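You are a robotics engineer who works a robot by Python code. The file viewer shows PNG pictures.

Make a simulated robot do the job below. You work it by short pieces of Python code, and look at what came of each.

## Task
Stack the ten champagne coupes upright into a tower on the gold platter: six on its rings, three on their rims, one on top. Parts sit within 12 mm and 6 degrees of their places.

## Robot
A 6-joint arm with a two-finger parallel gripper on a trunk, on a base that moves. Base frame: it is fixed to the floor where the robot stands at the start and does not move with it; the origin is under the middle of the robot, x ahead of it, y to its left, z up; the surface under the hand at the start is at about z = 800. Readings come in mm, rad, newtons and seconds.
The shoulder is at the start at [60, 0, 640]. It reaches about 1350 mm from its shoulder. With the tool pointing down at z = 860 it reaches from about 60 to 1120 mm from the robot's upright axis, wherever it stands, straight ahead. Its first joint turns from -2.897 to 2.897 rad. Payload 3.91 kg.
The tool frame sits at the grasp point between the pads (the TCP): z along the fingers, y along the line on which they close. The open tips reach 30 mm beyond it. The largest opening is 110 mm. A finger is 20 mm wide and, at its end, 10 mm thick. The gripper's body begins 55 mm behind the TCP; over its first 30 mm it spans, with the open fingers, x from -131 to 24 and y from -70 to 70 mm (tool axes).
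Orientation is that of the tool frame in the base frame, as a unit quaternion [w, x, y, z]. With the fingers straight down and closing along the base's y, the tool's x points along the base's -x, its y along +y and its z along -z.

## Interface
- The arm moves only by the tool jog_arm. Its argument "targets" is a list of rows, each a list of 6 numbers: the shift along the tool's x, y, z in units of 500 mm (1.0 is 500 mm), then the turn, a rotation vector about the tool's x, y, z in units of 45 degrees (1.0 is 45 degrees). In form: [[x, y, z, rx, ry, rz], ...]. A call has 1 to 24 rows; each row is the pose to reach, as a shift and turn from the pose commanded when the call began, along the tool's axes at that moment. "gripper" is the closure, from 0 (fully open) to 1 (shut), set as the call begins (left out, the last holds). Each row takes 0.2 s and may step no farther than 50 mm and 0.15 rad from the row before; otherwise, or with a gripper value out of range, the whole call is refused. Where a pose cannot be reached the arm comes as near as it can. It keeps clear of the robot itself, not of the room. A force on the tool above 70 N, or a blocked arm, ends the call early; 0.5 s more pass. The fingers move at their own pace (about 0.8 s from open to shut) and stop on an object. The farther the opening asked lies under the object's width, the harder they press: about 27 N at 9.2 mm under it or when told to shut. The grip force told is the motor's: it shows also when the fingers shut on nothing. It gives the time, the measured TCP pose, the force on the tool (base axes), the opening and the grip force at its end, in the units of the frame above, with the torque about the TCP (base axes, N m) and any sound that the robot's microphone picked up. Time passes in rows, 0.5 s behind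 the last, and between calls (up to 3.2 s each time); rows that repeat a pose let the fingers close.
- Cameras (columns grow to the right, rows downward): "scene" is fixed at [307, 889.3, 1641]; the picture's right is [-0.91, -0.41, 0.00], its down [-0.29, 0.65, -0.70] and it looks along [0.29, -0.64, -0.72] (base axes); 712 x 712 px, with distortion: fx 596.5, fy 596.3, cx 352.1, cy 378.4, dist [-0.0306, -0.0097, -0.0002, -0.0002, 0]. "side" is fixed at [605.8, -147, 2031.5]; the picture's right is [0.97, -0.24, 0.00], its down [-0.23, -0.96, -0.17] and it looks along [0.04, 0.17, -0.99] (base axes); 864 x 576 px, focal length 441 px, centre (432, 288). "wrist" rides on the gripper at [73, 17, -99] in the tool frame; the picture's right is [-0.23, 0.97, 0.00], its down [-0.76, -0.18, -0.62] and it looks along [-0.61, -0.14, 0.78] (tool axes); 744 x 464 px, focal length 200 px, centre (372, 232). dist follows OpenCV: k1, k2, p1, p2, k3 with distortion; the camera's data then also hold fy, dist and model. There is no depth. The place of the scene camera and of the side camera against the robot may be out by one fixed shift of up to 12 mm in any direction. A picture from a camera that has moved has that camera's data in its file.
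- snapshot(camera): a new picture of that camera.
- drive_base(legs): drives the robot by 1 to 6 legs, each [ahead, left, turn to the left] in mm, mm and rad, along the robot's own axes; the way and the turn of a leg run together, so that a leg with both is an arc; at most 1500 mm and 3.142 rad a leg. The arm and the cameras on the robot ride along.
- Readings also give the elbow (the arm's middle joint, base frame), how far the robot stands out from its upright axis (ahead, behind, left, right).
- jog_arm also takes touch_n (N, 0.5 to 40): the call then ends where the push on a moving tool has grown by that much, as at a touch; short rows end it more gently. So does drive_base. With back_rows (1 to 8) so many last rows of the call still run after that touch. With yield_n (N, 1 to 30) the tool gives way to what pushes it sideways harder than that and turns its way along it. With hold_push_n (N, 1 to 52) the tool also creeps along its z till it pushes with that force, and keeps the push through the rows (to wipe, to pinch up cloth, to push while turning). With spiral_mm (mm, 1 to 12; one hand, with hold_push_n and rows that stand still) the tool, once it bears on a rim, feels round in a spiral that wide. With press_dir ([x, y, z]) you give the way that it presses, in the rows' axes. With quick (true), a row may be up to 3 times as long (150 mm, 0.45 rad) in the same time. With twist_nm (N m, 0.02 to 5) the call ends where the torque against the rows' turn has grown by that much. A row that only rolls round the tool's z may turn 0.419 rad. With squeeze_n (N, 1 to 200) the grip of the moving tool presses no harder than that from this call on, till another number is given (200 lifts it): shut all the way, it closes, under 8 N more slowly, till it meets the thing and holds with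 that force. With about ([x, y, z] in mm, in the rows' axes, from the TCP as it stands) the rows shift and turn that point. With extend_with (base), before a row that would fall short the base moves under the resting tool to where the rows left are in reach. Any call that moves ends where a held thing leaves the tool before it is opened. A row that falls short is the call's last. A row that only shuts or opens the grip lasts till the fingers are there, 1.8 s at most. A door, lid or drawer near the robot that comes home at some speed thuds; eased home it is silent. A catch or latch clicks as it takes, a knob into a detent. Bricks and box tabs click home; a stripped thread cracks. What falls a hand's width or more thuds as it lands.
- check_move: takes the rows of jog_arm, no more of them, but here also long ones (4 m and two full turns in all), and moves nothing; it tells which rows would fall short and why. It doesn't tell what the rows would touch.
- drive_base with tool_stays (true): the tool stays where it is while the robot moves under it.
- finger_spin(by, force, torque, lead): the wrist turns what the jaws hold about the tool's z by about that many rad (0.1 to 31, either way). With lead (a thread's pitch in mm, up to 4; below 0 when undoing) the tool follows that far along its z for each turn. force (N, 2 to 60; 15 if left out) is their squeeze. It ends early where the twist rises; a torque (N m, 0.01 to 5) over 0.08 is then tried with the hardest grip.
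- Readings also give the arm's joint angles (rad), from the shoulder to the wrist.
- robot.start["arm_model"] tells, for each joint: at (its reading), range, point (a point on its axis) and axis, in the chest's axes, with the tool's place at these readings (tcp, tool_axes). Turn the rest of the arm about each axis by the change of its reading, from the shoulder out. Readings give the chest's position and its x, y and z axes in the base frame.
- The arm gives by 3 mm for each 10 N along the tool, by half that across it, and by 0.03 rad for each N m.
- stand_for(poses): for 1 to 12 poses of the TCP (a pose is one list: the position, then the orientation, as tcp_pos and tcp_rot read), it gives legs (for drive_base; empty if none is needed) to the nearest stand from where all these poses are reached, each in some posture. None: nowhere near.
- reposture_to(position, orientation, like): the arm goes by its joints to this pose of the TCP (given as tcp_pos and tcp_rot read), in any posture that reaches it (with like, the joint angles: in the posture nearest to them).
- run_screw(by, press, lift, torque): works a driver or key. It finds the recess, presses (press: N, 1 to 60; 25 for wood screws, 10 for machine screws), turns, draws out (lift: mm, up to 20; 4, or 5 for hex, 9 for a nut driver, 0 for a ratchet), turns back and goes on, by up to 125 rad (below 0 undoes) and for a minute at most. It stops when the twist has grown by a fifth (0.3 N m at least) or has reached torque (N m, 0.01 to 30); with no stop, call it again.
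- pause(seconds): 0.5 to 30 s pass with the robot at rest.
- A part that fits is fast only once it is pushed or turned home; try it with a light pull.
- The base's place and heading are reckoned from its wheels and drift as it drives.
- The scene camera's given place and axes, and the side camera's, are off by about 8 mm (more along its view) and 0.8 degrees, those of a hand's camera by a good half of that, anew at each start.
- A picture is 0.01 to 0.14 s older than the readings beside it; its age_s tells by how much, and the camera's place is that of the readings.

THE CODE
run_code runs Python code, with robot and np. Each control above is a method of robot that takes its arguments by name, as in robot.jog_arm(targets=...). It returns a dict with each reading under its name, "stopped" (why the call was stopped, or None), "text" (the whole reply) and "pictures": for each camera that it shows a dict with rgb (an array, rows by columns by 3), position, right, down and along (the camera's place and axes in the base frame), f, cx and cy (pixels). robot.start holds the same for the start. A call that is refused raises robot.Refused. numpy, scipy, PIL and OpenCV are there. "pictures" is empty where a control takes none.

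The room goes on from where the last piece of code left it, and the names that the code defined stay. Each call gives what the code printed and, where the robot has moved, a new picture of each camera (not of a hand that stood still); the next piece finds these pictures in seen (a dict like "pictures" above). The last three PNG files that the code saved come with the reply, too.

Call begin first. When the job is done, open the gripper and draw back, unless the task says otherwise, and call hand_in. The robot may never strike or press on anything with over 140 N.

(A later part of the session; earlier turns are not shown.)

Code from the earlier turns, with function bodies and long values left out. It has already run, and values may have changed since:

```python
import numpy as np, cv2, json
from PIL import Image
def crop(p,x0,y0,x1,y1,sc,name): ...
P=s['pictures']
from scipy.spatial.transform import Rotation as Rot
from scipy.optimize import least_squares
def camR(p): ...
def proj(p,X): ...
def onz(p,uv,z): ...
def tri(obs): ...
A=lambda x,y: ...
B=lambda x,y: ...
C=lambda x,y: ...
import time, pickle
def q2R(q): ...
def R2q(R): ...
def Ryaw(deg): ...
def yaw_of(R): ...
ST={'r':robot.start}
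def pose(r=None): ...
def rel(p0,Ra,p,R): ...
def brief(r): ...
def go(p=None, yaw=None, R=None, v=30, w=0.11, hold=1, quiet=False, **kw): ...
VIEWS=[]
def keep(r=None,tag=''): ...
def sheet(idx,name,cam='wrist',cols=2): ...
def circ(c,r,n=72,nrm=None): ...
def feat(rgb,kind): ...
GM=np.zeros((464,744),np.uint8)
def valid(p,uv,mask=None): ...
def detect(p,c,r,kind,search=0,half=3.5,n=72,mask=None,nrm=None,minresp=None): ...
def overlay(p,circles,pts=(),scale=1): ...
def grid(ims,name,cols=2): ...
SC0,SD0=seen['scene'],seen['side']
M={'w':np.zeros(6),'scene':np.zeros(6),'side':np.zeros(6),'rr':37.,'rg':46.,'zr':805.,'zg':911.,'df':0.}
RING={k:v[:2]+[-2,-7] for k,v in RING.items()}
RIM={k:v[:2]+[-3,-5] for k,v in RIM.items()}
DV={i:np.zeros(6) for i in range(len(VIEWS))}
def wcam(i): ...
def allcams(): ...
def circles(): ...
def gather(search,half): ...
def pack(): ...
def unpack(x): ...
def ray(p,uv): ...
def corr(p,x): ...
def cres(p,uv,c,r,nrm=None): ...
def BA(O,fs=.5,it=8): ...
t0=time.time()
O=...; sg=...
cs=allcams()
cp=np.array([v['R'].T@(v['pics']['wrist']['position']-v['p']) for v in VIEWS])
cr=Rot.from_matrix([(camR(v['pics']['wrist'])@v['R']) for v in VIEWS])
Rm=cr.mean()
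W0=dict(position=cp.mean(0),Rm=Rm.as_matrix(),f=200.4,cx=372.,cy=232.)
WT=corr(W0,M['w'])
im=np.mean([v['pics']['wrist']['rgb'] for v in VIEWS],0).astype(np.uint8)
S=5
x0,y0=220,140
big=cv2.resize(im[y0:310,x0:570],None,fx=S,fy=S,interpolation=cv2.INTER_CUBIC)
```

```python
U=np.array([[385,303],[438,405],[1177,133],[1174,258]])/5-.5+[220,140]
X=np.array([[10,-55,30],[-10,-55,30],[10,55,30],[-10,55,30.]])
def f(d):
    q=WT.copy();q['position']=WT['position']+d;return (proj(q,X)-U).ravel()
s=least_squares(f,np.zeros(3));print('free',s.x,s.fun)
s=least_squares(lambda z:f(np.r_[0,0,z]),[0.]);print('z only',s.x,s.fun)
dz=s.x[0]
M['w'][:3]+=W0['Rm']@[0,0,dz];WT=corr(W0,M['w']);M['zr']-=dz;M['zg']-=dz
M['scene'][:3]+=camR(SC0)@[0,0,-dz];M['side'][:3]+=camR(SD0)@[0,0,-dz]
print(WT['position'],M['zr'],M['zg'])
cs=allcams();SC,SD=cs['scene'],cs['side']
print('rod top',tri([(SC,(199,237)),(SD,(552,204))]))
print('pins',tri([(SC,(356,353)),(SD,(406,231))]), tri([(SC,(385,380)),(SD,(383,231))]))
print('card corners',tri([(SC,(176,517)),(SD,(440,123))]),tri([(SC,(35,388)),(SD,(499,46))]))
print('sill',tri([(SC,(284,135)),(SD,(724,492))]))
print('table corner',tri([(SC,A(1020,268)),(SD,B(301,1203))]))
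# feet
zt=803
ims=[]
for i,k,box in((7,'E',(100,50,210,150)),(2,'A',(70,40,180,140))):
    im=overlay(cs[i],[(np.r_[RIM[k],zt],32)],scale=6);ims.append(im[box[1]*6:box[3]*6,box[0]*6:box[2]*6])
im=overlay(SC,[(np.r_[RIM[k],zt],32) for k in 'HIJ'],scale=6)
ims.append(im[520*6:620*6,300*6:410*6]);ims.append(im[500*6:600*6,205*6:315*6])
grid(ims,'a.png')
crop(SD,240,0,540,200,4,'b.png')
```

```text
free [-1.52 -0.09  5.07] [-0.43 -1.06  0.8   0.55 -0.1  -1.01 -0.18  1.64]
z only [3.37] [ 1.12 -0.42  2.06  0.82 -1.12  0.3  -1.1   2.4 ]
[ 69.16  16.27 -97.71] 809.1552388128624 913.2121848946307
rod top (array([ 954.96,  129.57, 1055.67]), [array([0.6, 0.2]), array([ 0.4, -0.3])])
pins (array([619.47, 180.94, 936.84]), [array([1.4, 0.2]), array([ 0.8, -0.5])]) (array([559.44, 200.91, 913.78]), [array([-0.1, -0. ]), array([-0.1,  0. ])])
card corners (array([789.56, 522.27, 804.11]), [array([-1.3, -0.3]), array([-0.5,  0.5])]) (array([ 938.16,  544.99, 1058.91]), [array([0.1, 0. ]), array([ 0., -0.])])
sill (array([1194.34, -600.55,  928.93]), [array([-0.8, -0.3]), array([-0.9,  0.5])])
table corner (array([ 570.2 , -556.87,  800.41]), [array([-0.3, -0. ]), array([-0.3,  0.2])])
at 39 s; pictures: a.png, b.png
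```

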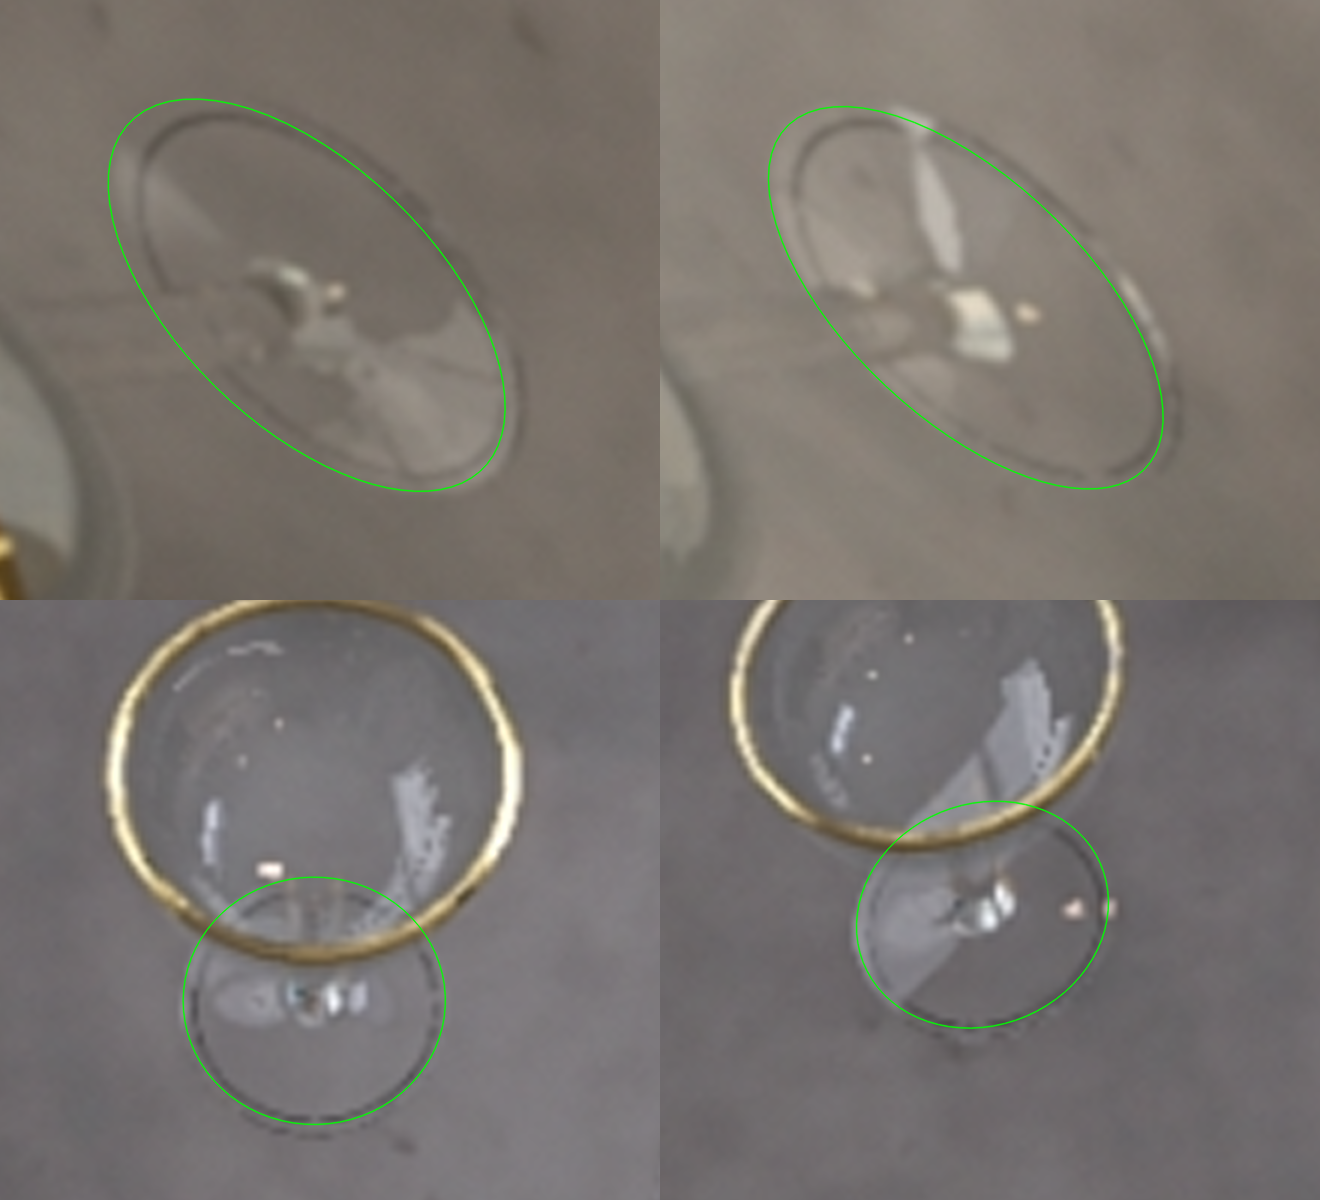

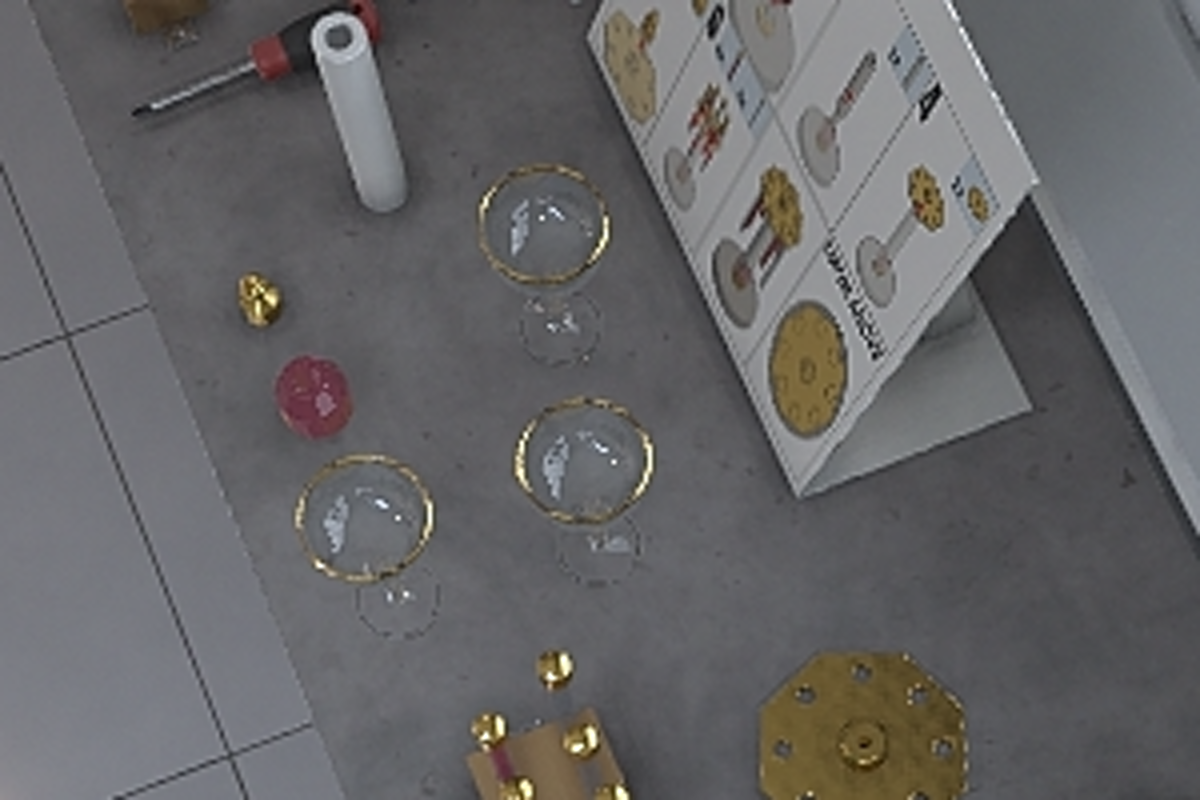

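```python
print('sill edge',onz(SD,[(505,0),(632,255),(724,492)],929))
print('tube',onz(SD,[B(0,0)],800), onz(SD,[(240+384/4,190/4)],800))
CMD={'p':pose()[0],'R':Ryaw(-100)}
CMD['R']=Rot.from_matrix([CMD['R'],pose()[1]]).mean().as_matrix()
LOG=[]
def go(p=None,yaw=None,R=None,v=30,w=0.11,hold=2,quiet=False,alpha=.3,**kw):
    p0,Ra=CMD['p'].copy(),CMD['R'].copy()
    p=p0 if p is None else np.array(p,float)
    if R is None: R=Ryaw(yaw) if yaw is not None else Ra
    rv=Rot.from_matrix(Ra.T@R).as_rotvec()
    d=np.linalg.norm(p-p0);a=np.linalg.norm(rv)
    n0=max(d/v,a/w,1e-6)
    ramp=min(3,max(1,int(np.ceil(n0))))
    n=max(int(np.ceil(n0+ramp-1)),1)
    wts=np.array([min(i+1,n-i,ramp) for i in range(n)],float); s=np.cumsum(wts)/wts.sum()
    way=[(p0+(p-p0)*t,Ra@Rot.from_rotvec(rv*t).as_matrix()) for t in s]+[(p,R)]*hold
    if len(way)>24:
        k=int(np.ceil(n0/(20-hold)))
        for j in range(1,k+1):
            r=go(p0+(p-p0)*j/k,R=Ra@Rot.from_rotvec(rv*j/k).as_matrix(),v=v,w=w,hold=hold if j==k else 0,quiet=quiet or j<k,alpha=alpha if j==k else 0,**kw)
            if r['stopped']: break
        return r
    r=robot.jog_arm(targets=[rel(p0,Ra,a_,b_) for a_,b_ in way],**kw)
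    ST['r']=r;pm,Rm_=pose(r)
    er=Rot.from_matrix(Rm_@R.T).as_rotvec()
    LOG.append((p.copy(),pm-p,np.degrees(er),r['stopped']))
    if r['stopped']: CMD['p'],CMD['R']=pm,Rm_ if np.linalg.norm(er)>.01 else R
    else:
        CMD['p']=p+alpha*(pm-p);CMD['R']=Rot.from_rotvec(alpha*er).as_matrix()@R
    if not quiet or r['stopped']: brief(r)
    return r
def gmask(op):
    m=GM.copy()
    for sy in(-1,1):
        X=np.array([[x,sy*y,z] for x in(-11.5,11.5) for y in(op/2-1.5,op/2+12) for z in(31,-45)],float)
        cv2.fillConvexPoly(m,cv2.convexHull(proj(WT,X).astype(np.int32)),1)
    return m
def wpic(r=None):
    r=r or ST['r']
    w=r['pictures'].get('wrist') or robot.snapshot(camera='wrist')['pictures']['wrist']
    c=corr(w,M['w']);c['Frim']=feat(c['rgb'],'rim');c['mask']=gmask(r['opening']);return c
def toolcam(c):
    t=WT.copy();t['rgb']=c['rgb'];t['Frim']=c['Frim'];t['mask']=c['mask'];return t
def fitc(cams,c0,r=None,kind='rim',free='xyz',search=0,halves=(6,3.5,3),n=90):
    # free: any of x,y,z and t (tilt)
    if isinstance(cams,dict): cams=[cams]
    r=r or (M['rg'] if kind=='rim' else M['rr'])
    x=np.r_[c0,0,0].astype(float);idx=[i for i,ch in enumerate('xyztt') if ch in free]
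    for it,h in enumerate(halves):
        nr=np.r_[np.radians(x[3:]),1]
        U=[detect(p,x[:3],r,kind,search=search if it==0 else 0,half=h,n=n,mask=p.get('mask'),nrm=nr) for p in cams]
        if sum(map(len,U))<12: return None
        def f(y):
            z=x.copy();z[idx]=y
            return np.concatenate([cres(p,u,z[:3],r,np.r_[np.radians(z[3:]),1]) for p,u in zip(cams,U) if len(u)])
        s=least_squares(f,x[idx],loss='cauchy',f_scale=.5 if it else 1.5);x[idx]=s.x
    return dict(c=x[:3],tilt=x[3:],n=sum(map(len,U)),med=np.median(np.abs(s.fun)),U=U)
def show(f,name=''):
    print(name,'none' if f is None else 'c %s tilt %s n %d med %.2f'%(f['c'],f['tilt'],f['n'],f['med']))
ZG=M['zg']
r=go(np.r_[RIM['E'],1040],-15)
r=go(np.r_[RIM['E'],965],-15)
c=wpic();f=fitc(c,np.r_[RIM['E'],ZG]);show(f,'E world');print(RIM['E'],ZG)
f2=fitc(toolcam(c),[0,0,965-ZG],free='xyzt');show(f2,'E tool')
Image.fromarray(overlay(c,[(f['c'],M['rg'])],f['U'],2)).save('a.png')
```

```text
sill edge [[1037.62  776.48  929.  ]
 [1161.06  -10.48  929.  ]
 [1196.73 -600.01  929.  ]]
tube [[553.23 273.12 800.  ]] [[539.34 843.66 800.  ]]
t 43.1 p [ 857.2 -230.  1038.8] yaw -15.2 tilt [-0.05 -0.34] F [0.1, -0.3, -1.5] open 110.0 gf 0.1 stop None []
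t 44.5 p [ 856.2 -229.   963.3] yaw -15.2 tilt [-0.16 -0.33] F [0.9, 0.6, 0.1] open 110.0 gf 0.1 stop None []
E world c [ 858.68 -230.43  914.06] tilt [0. 0.] n 87 med 0.23
[ 858.07 -230.58] 913.2121848946307
E tool c [-1.62 -0.4  48.44] tilt [1.23 1.18] n 87 med 0.22
at 45 s; pictures: scene, wrist, side, a.png
```

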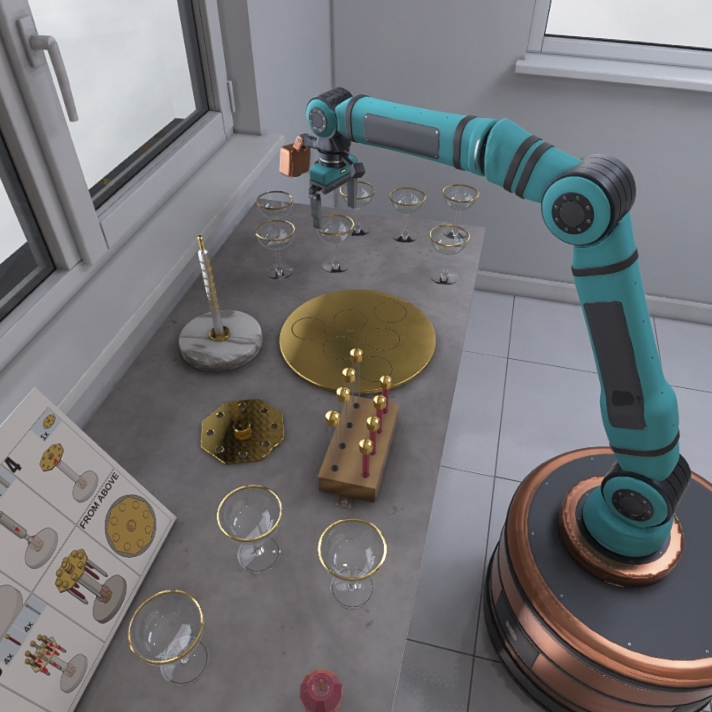

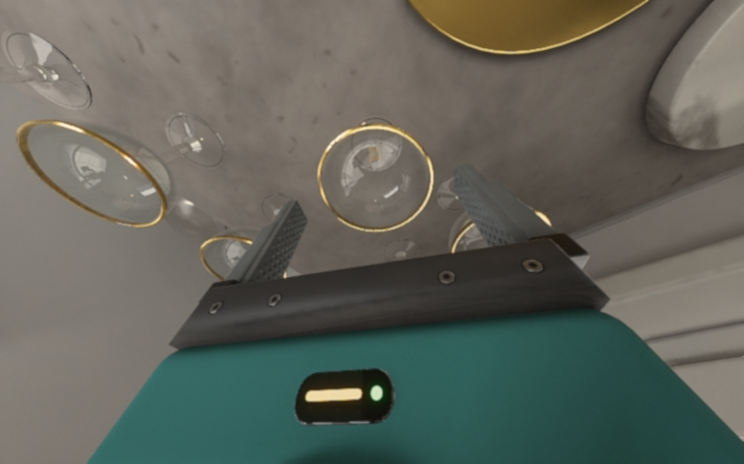

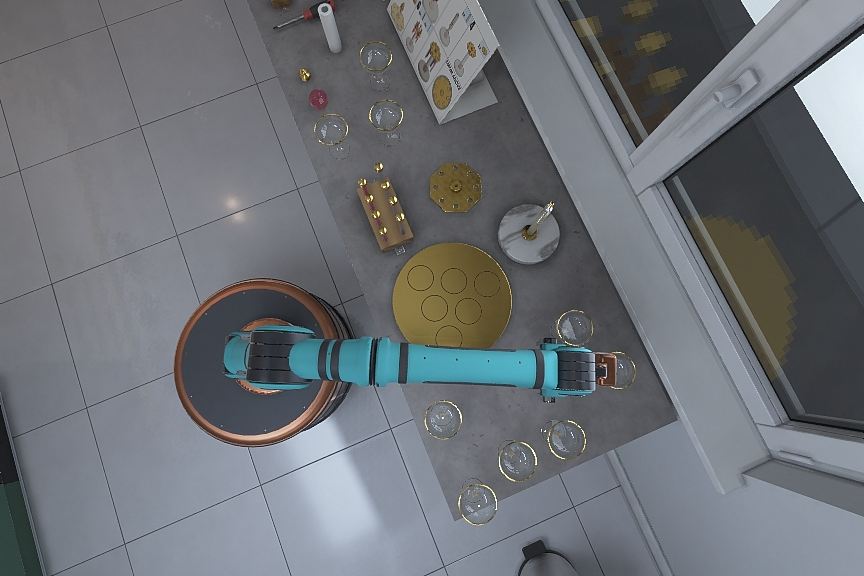

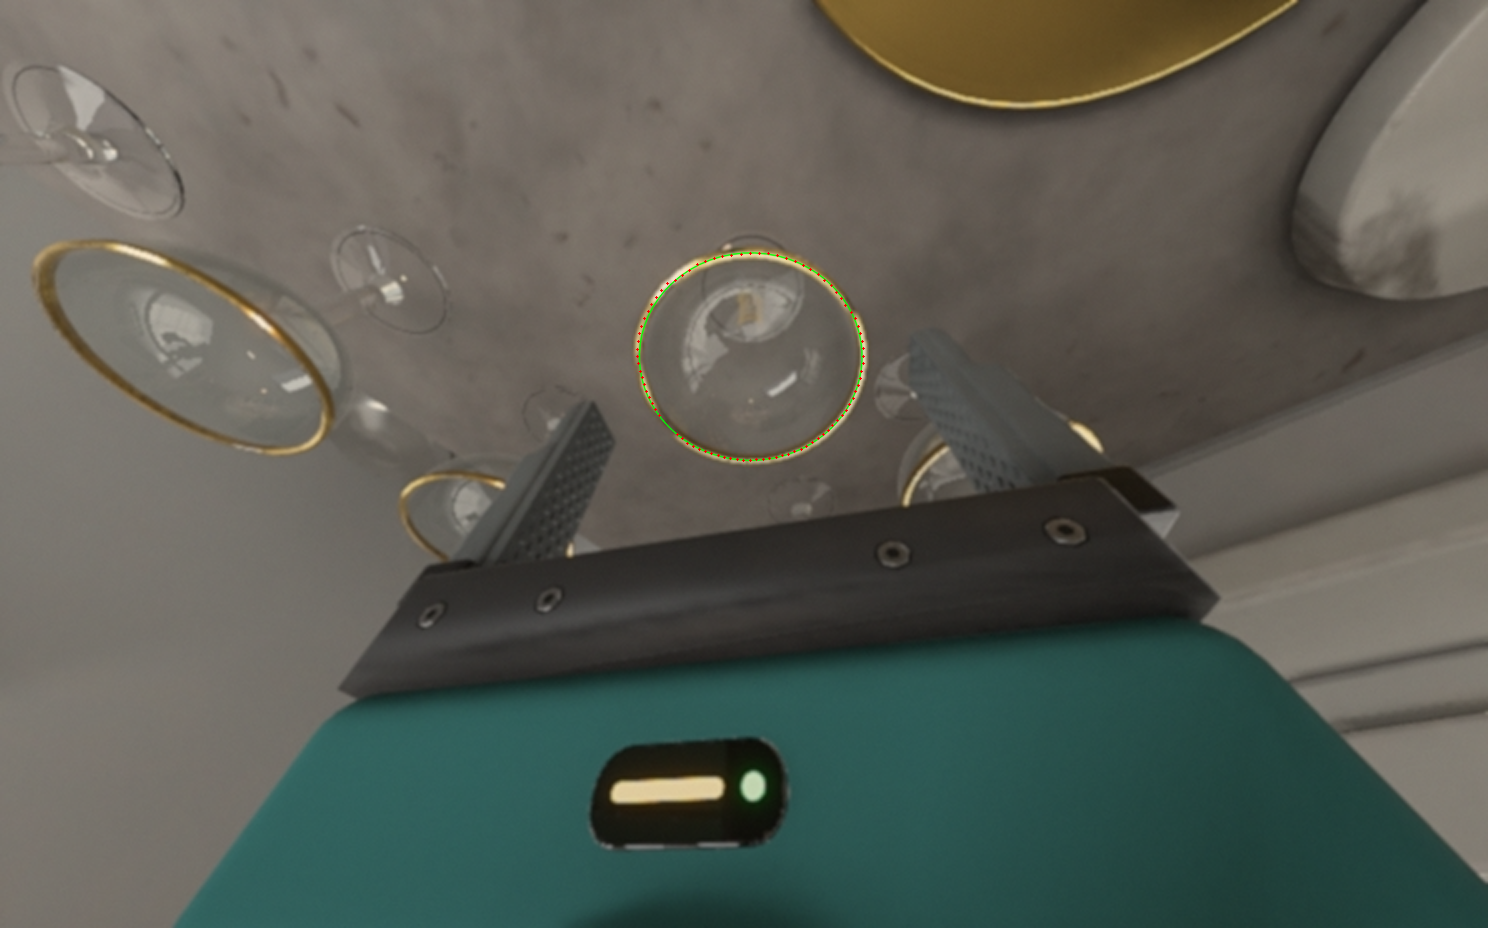

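```python
r=go([858.5,-230.5,918],-15,v=10)
r=go([858.5,-230.5,918],-15,v=10)
c=wpic();f=fitc(c,np.r_[RIM['E'],ZG]);show(f,'E world')
f2=fitc(toolcam(c),[0,0,5],free='xyz');show(f2,'E tool')
f2=fitc(toolcam(c),[0,0,5],free='xyzt');show(f2,'E tool')
Image.fromarray(overlay(c,[(f['c'],M['rg'])],f['U'],2)).save('a.png')
print(robot.pause(seconds=1)['text'])
```

```text
t 46.4 p [ 858.7 -230.   918.2] yaw -15.2 tilt [-0.05 -0.34] F [-0.5, -0.2, 0.4] open 110.0 gf 0.2 stop None []
t 47.1 p [ 858.6 -230.   918.2] yaw -15.2 tilt [-0.05 -0.34] F [0.1, -0.5, 0.1] open 110.0 gf 0.0 stop None []
E world c [ 857.52 -229.74  913.29] tilt [0. 0.] n 64 med 0.20
E tool c [-0.92  0.79  4.38] tilt [0. 0.] n 64 med 0.28
E tool c [-0.09  0.47  3.11] tilt [1.95 0.98] n 65 med 0.39
time: 48.1
tcp_pos: [858.6, -230.0, 918.2]
tcp_rot: [0.0, 0.132, 0.991, -0.003]
wrist_force: [0.6, -0.3, 0.3]
mean force: [0.06, 0.0, 0.14]
ft_torque: [-0.01, -0.02, 0.0]
opening: 110.0
gripper_force: 0.0
joint angles: [0.279, 0.407, 0.0, 1.318, -0.003, 1.412, -0.014]
elbow: [328.1, -78.0, 1166.0]
robot x, y, heading: [1.4, -2.8, 0.0]
stands out: [998.0, 305.0, 305.0, 305.0]
chest position: [63.9, -0.4, 639.2]
chest axes: [[1.0, 0.0, -0.0048], [0.0, 1.0, 0.0011], [0.0048, -0.0011, 1.0]]
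at 48 s; pictures: scene, wrist, side, a.png
```

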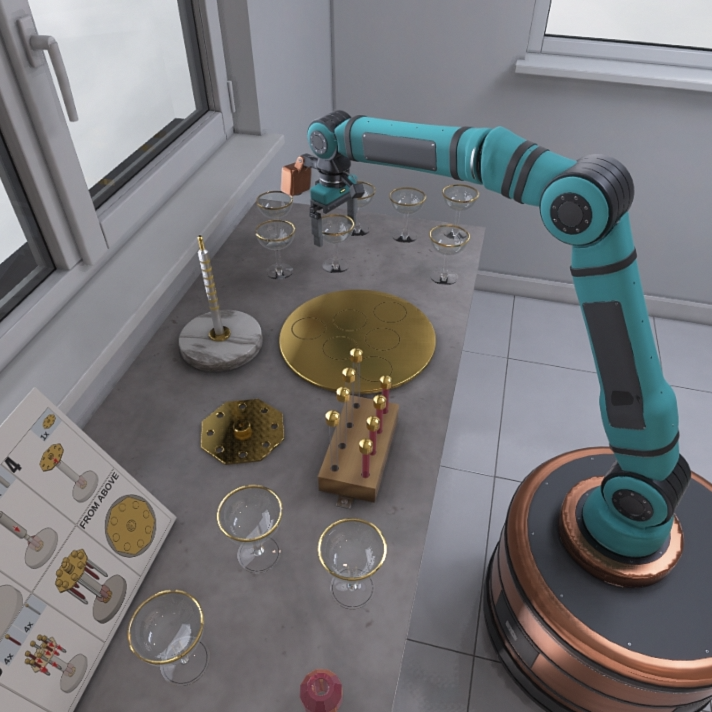

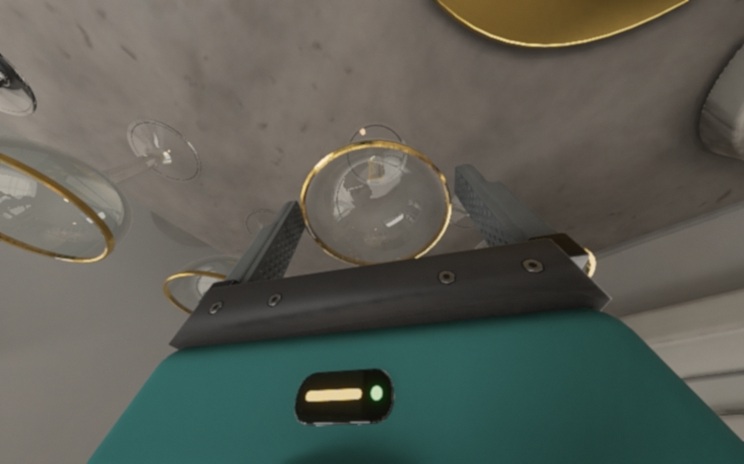

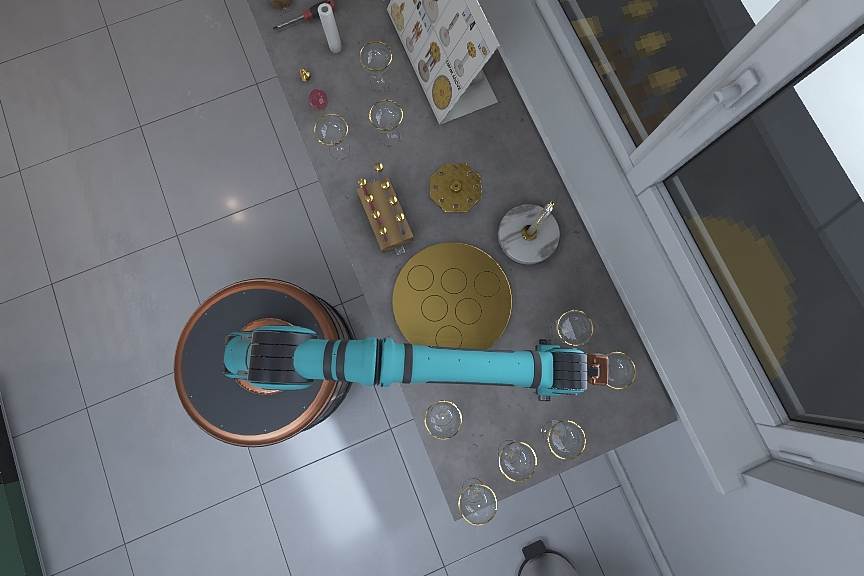

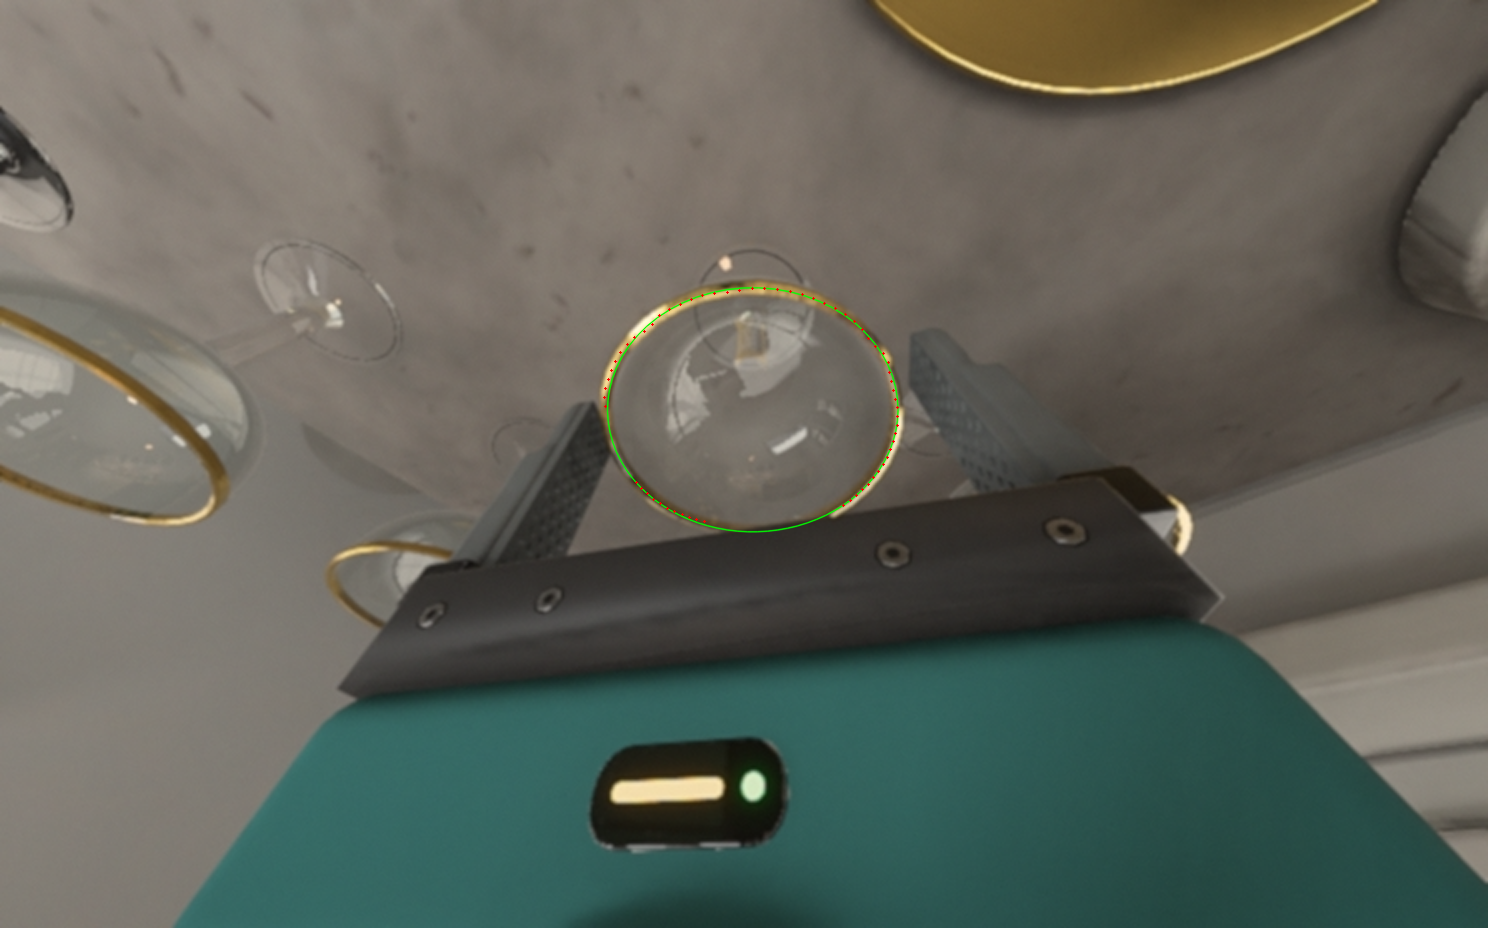

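```python
def still(n=3,**kw):
    r=robot.jog_arm(targets=[[0]*6]*n,**kw);ST['r']=r;brief(r);return r
def mf(sec=1.5):
    r=robot.pause(seconds=sec);return np.array(r['mean force'])
F0=mf(2);print('F0',F0)
still(3,gripper=1-97/110)
still(8,gripper=1,squeeze_n=7)
print(mf())
still(4,gripper=1,squeeze_n=12)
print(mf())
c=wpic();show(fitc(toolcam(c),[0,0,5],free='xyz'),'held');show(fitc(toolcam(c),[0,0,5],free='xyzt'),'held')
r=go(CMD['p']+[0,0,15],-15,v=4)
print(mf(2))
c=wpic();show(fitc(toolcam(c),[0,0,5],free='xyz'),'held');f=fitc(toolcam(c),[0,0,5],free='xyzt');show(f,'held')
crop(c,270,100,490,290,5,'a.png')
```

```text
F0 [0.3  0.03 0.08]
t 51.1 p [ 858.8 -230.5  918. ] yaw -14.8 tilt [-0.26 -0.2 ] F [-0.1, 0.1, 0.4] open 96.9 gf 0.0 stop None []
t 53.5 p [ 857.4 -231.1  917.9] yaw -14.6 tilt [-0.45  0.06] F [0.4, 0.2, 0.4] open 89.0 gf 7.5 stop None []
[-0.07  0.01  0.18]
t 55.9 p [ 857.1 -231.1  918.1] yaw -14.7 tilt [0.03 0.23] F [0.3, 0.7, 0.2] open 88.6 gf 11.0 stop None []
[-0.03 -0.13 -0.21]
held c [-0.4   0.25  3.97] tilt [0. 0.] n 48 med 0.34
held c [0.64 0.01 2.21] tilt [2.3  1.05] n 50 med 0.29
t 59.1 p [ 860.6 -231.5  931.6] yaw -14.7 tilt [0.03 0.23] F [-0.6, 0.5, -0.9] open 88.6 gf 10.4 stop None []
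[-0.24 -0.13 -1.37]
held c [-0.23  0.06  3.66] tilt [0. 0.] n 49 med 0.30
held c [ 0.64 -0.02  2.06] tilt [2.14 0.58] n 48 med 0.25
at 61 s; pictures: scene, wrist, side, a.png
```

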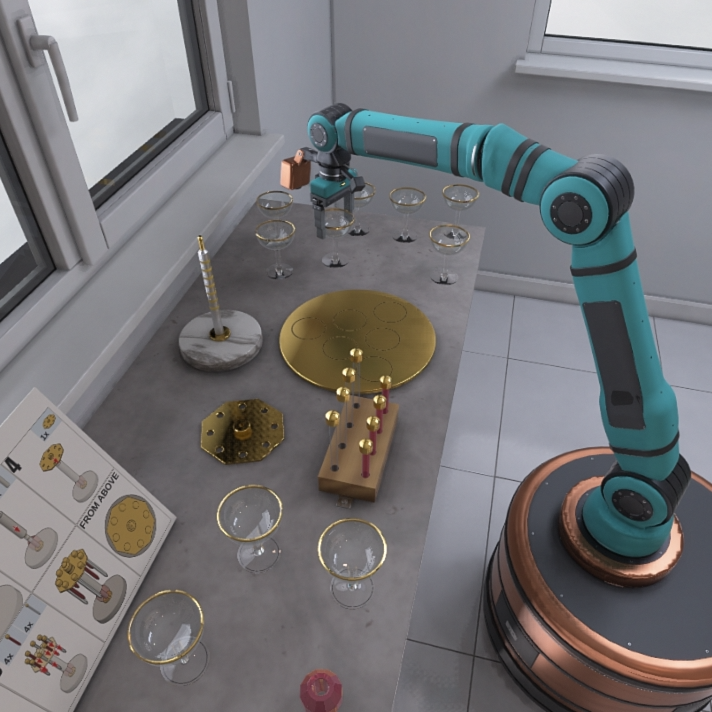

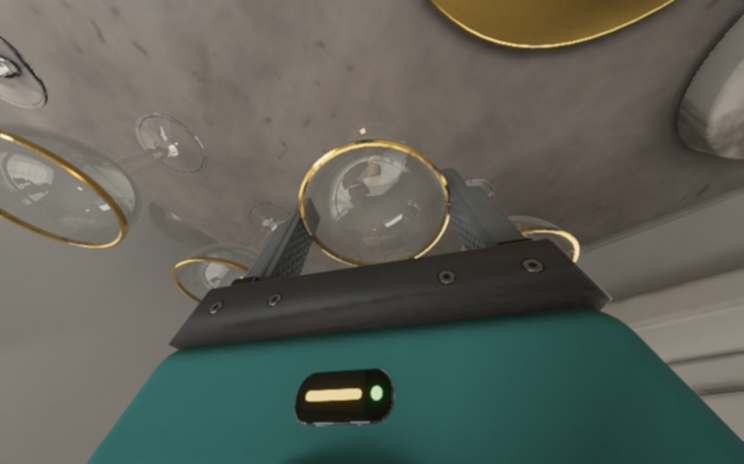

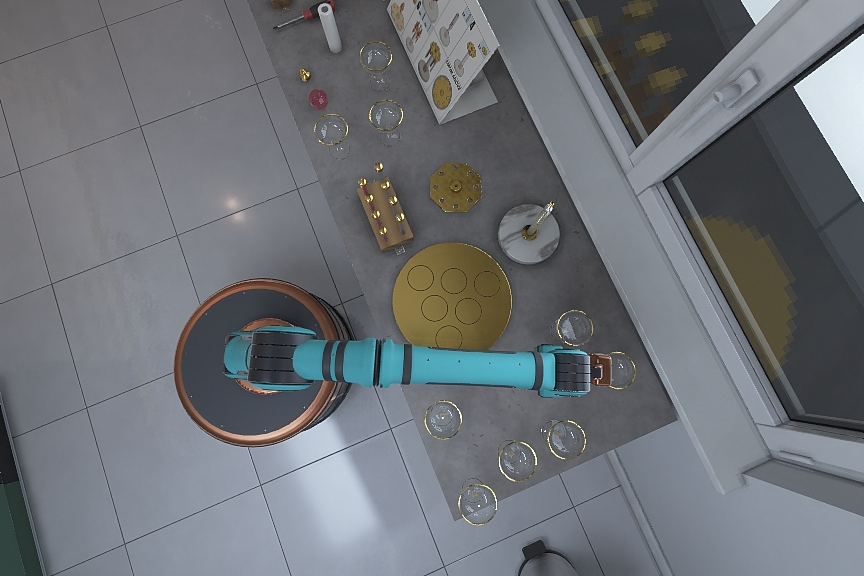

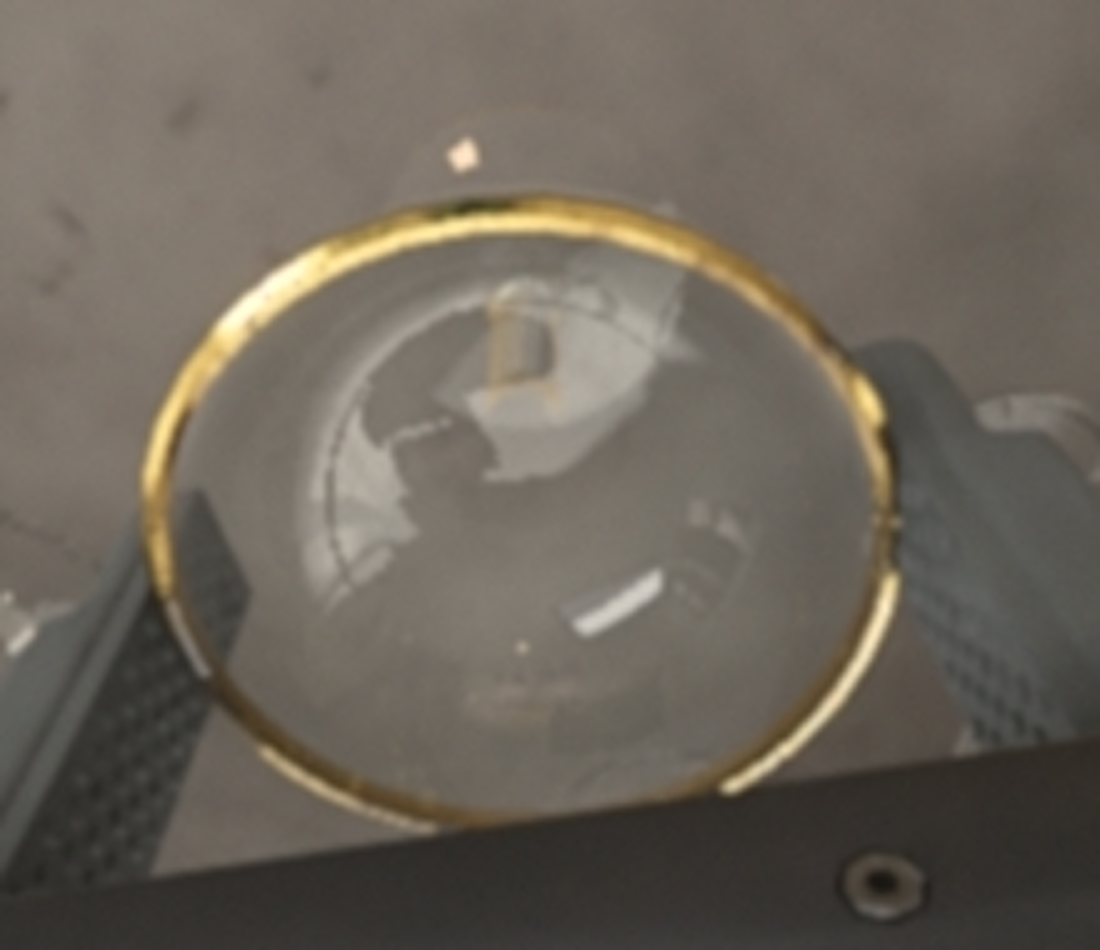

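```python
CEN=np.mean(list(RING.values()),0);print(CEN)
SP=96.5/93.0
TGT={k:CEN+(v-CEN)*SP for k,v in RING.items()}
def refine(c,items,prior=(1,1,1,.2,.2,.2)):
    # camera pose from known circles; returns corrected camera and TCP pose
    c.setdefault('Fring',feat(c['rgb'],'ring'));x=np.zeros(6)
    for h in(3.5,2.5):
        q=corr(c,x);O=[(cc,r_,detect(q,cc,r_,kd,half=h,n=60,mask=c['mask'])) for cc,r_,kd in items];O=[o for o in O if len(o[2])>10]
        def f(y):
            q=corr(c,y);e=np.concatenate([cres(q,u,cc,r_) for cc,r_,u in O])/.3
            return np.r_[np.sign(e)*np.sqrt(np.log1p(e*e))*.5,y/np.array(prior)]
        s=least_squares(f,x,diff_step=None);x=s.x
    q=corr(c,x);Rt=q['Rm'].T@WT['Rm'];return q,q['position']-Rt@WT['position'],Rt,x
RITEMS=[(np.r_[v,M['zr']],M['rr'],'ring') for v in RING.values()]
def tcpof(c):
    Rt=c['Rm'].T@WT['Rm'];return c['position']-Rt@WT['position'],Rt
r=go(np.r_[RIM['E'],975],-15,v=12)
r=go(np.r_[TGT['r1'],975],-48.6,v=20)
r=go(np.r_[TGT['r1'],945],-48.6,v=8)
print('target',TGT['r1'])
for i in range(6):
    c=wpic();q,pt,Rt,x=refine(c,RITEMS);p2,R2=tcpof(c)
    print('   vision',pt,np.degrees(Rt[:2,2]),'%.2f'%yaw_of(Rt),' cam-read',p2,np.degrees(R2[:2,2]))
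    if i<3: still(3)
    else:
        r=robot.jog_arm(targets=[[0,0,.002,0,0,0]]*3);ST['r']=r;brief(r);CMD['p']=CMD['p']+CMD['R']@[0,0,1]
for l in LOG: print(l)
```

```text
[698.9   -0.81]
t 63.0 p [ 857.5 -230.5  975.6] yaw -14.7 tilt [0.03 0.23] F [1.2, -0.3, -0.5] open 88.6 gf 10.2 stop None []
t 66.7 p [735.5 -41.9 975.2] yaw -48.7 tilt [ 0.1  -0.05] F [-0.3, -1.0, -1.5] open 88.6 gf 11.0 stop None []
t 68.4 p [738.  -42.2 943.4] yaw -48.7 tilt [ 0.1  -0.05] F [0.3, -0.8, -1.4] open 88.6 gf 10.5 stop None []
target [735.85 -42.59]
   vision [736.35 -43.18 944.46] [-0.02 -0.1 ] -48.53  cam-read [736.21 -43.04 944.68] [-0.03 -0.1 ]
t 69.1 p [738.  -42.2 943.4] yaw -48.7 tilt [ 0.1  -0.05] F [-0.6, -1.0, -1.2] open 88.6 gf 10.7 stop None []
   vision [736.33 -43.21 944.42] [-0.02 -0.1 ] -48.53  cam-read [736.2  -43.04 944.68] [-0.03 -0.1 ]
t 69.8 p [738.  -42.2 943.4] yaw -48.7 tilt [ 0.1  -0.05] F [-0.6, -0.5, -1.4] open 88.6 gf 10.2 stop None []
   vision [736.33 -43.21 944.43] [-0.02 -0.1 ] -48.53  cam-read [736.21 -43.04 944.68] [-0.03 -0.1 ]
t 70.5 p [737.9 -42.2 943.4] yaw -48.7 tilt [ 0.1  -0.05] F [0.4, 0.0, -2.0] open 88.6 gf 10.9 stop None []
   vision [736.33 -43.2  944.43] [-0.02 -0.1 ] -48.53  cam-read [736.21 -43.04 944.68] [-0.03 -0.1 ]
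t 71.2 p [736.5 -43.4 943.7] yaw -48.7 tilt [ 0.1  -0.05] F [0.2, -0.5, -1.0] open 88.6 gf 10.6 stop None []
   vision [736.34 -43.88 943.73] [-0.02 -0.07] -48.53  cam-read [735.61 -43.9  943.79] [-0.06 -0.03]
t 71.9 p [736.1 -43.  942.7] yaw -48.7 tilt [ 0.1  -0.05] F [-0.3, -0.2, -0.6] open 88.6 gf 10.2 stop None []
   vision [735.99 -44.11 942.53] [ 0.02 -0.09] -48.53  cam-read [735.25 -44.69 941.64] [-0.03 -0.14]
t 72.9 p [736.9 -43.3 941.9] yaw -48.7 tilt [ 0.1  -0.05] F [0.4, -0.3, -1.9] open 88.6 gf 10.4 stop None []
(array([ 858.07, -230.58, 1040.  ]), array([-0.87,  0.58, -1.2 ]), array([-0.34,  0.04, -0.17]), None)
(array([ 858.07, -230.58,  965.  ]), array([-1.87,  1.58, -1.7 ]), array([-0.33,  0.16, -0.17]), None)
(array([ 858.5, -230.5,  918. ]), array([0.2, 0.5, 0.2]), array([-0.34,  0.04, -0.17]), None)
(array([ 858.5, -230.5,  918. ]), array([0.1, 0.5, 0.2]), array([-0.34,  0.04, -0.17]), None)
(array([ 858.53, -230.35,  933.06]), array([ 2.07, -1.15, -1.46]), array([ 0.23, -0.03,  0.3 ]), None)
(array([ 858.07, -230.58,  975.  ]), array([-0.57,  0.08,  0.6 ]), array([ 0.23, -0.03,  0.3 ]), None)
(array([735.85, -42.59, 975.  ]), array([-0.35,  0.69,  0.2 ]), array([-0.05, -0.1 , -0.07]), None)
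(array([735.85, -42.59, 945.  ]), array([ 2.15,  0.39, -1.6 ]), array([-0.05, -0.1 , -0.07]), None)
at 73 s; pictures: scene, wrist, side
```

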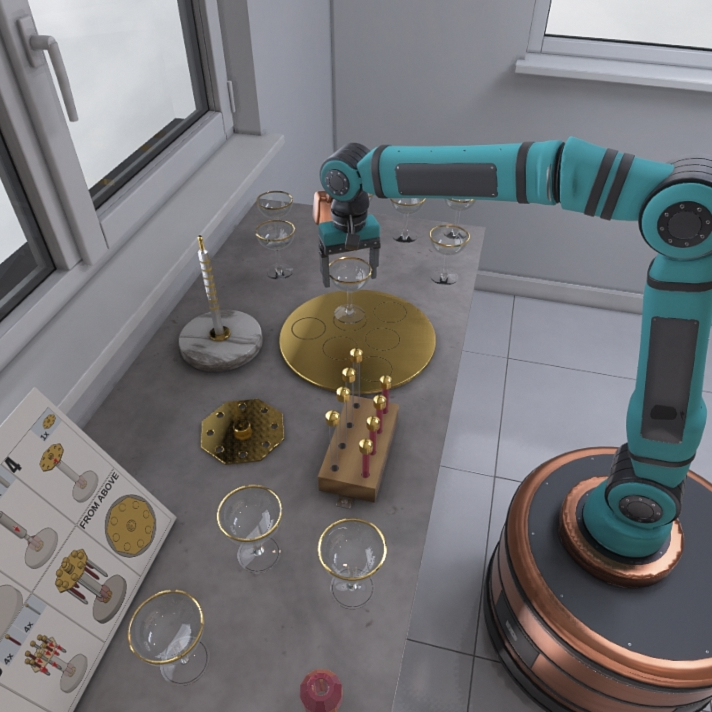

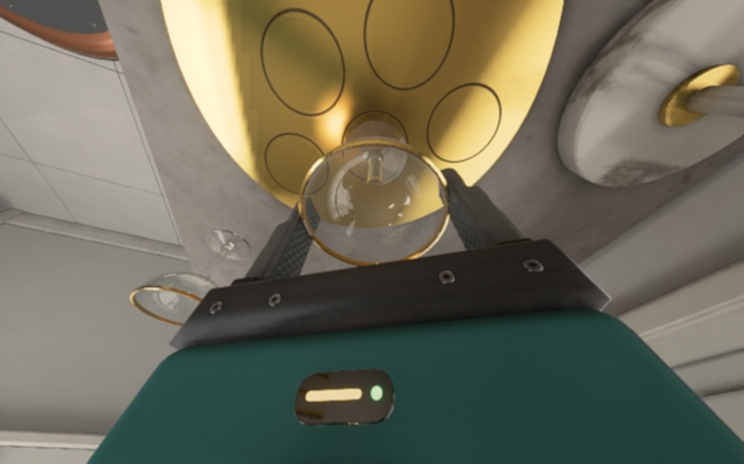

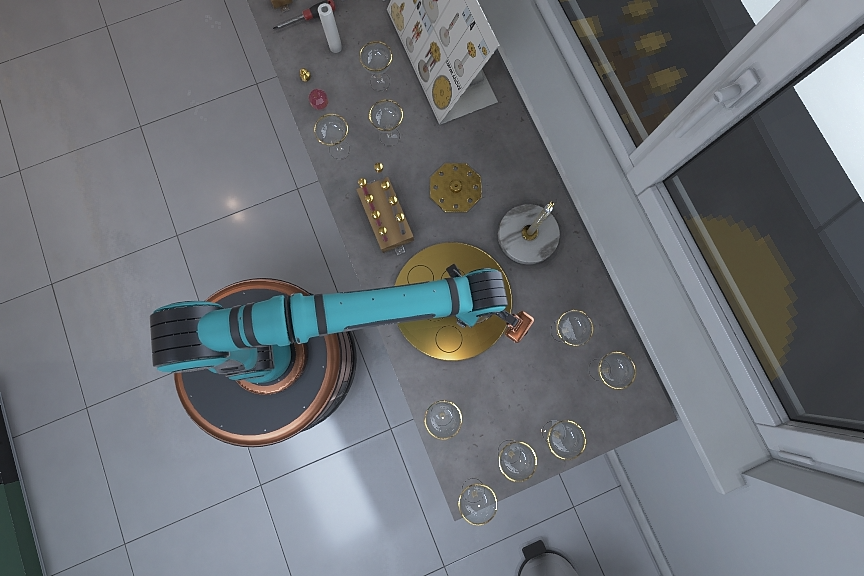

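```python
PLACED={}
def items(): return RITEMS+[(v,M['rg'],'rim') for v in PLACED.values()]
def nudge(dp,Rt=None,n=1,hold=3,**kw):
    Ra=CMD['R'];rv=np.zeros(3) if Rt is None else Rot.from_matrix(Ra.T@Rt).as_rotvec()
    row=np.r_[Ra.T@np.array(dp,float)/500,rv/(np.pi/4)]
    r=robot.jog_arm(targets=[list(row*(i+1)/n) for i in range(n)]+[list(row)]*hold,**kw);ST['r']=r
    if r['stopped']: brief(r);CMD['p']=pose(r)[0];raise RuntimeError('stopped '+str(r['stopped']))
    CMD['p']=CMD['p']+dp
    if Rt is not None: CMD['R']=Rt
    return r
def locate(its=None,held=True,verbose=True):
    c=wpic();q,pt,Rt,x=refine(c,its or items())
    out=dict(c=c,q=q,pt=pt,Rt=Rt,x=x)
    if np.abs(x[:3]).max()>3 or np.abs(x[3:]).max()>.6: raise RuntimeError('vision off %s'%x)
    CMD['p'],CMD['R']=pt,Rt
    if held:
        f=fitc(toolcam(c),[0,0,4],free='xyz');ft=fitc(toolcam(c),[0,0,4],free='xyzt');out['h']=f['c'];out['ht']=ft['tilt'];out['rim']=pt+Rt@f['c']
    if verbose: print('  tcp',pt,'tilt',np.degrees(Rt[:2,2]),'dx',x[:3],*(('held',out['h'],out['ht'],'n',f['n'],'rim',out['rim']) if held else ()))
    return out
def align(xy,zrim,yaw,tol=.4,its=None):
    for i in range(4):
        o=locate(its);e=np.r_[xy,zrim]-o['rim']
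        if np.abs(e).max()<tol and np.abs(np.degrees(o['Rt'][:2,2])).max()<.2: break
        if i==3: break
        n=int(np.ceil(np.linalg.norm(e)/3))
        nudge(e,Ryaw(yaw),n=max(n,1))
    return o
def force(sec=1.2):
    r=robot.pause(seconds=sec);return np.array(r['mean force'])
def setdown(maxd,step=.5,want=1.3):
    Ff=force(2);print('  free force',Ff);d=0
    while d<maxd:
        nudge([0,0,-step],hold=1);d+=step;F=force()-Ff
        if np.linalg.norm(F)>.5: print('  down %.1f'%d,F)
        if np.hypot(*F[:2])>2.0: raise RuntimeError('side force')
        if F[2]>want: return d,F
    raise RuntimeError('no contact')
o=align(TGT['r1'],ZG+8+4,-48.6)
print(setdown(8))
o=locate()
```

```text
tcp [736.42 -43.87 941.4 ] tilt [-0.03 -0.11] dx [-0.16  0.41 -1.34] held [0.27 0.56 4.44] [1.23 1.58] n 33 rim [736.66 -43.3  936.95]
  tcp [734.22 -43.45 930.65] tilt [-0.01 -0.09] dx [0.88 0.7  0.48] held [0.26 0.54 4.47] [1.34 1.29] n 33 rim [734.45 -42.91 926.17]
  tcp [735.58 -42.93 929.57] tilt [-0.02 -0.16] dx [-0.04  1.   -0.22] held [0.32 0.53 4.42] [1.11 1.58] n 35 rim [735.76 -42.35 925.15]
  free force [-0.12  0.28 -1.25]
  down 1.5 [ 0.16 -0.69  0.62]
  down 2.0 [ 0.   -0.44  0.62]
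  down 2.5 [0.07 0.05 1.66]
(2.5, array([0.07, 0.05, 1.66]))
  tcp [736.06 -43.08 927.23] tilt [-0.09 -0.05] dx [ 0.37 -0.07 -0.11] held [0.22 0.52 4.6 ] [1.12 1.71] n 34 rim [736.3  -42.57 922.63]
at 86 s; pictures: scene, wrist, side
```

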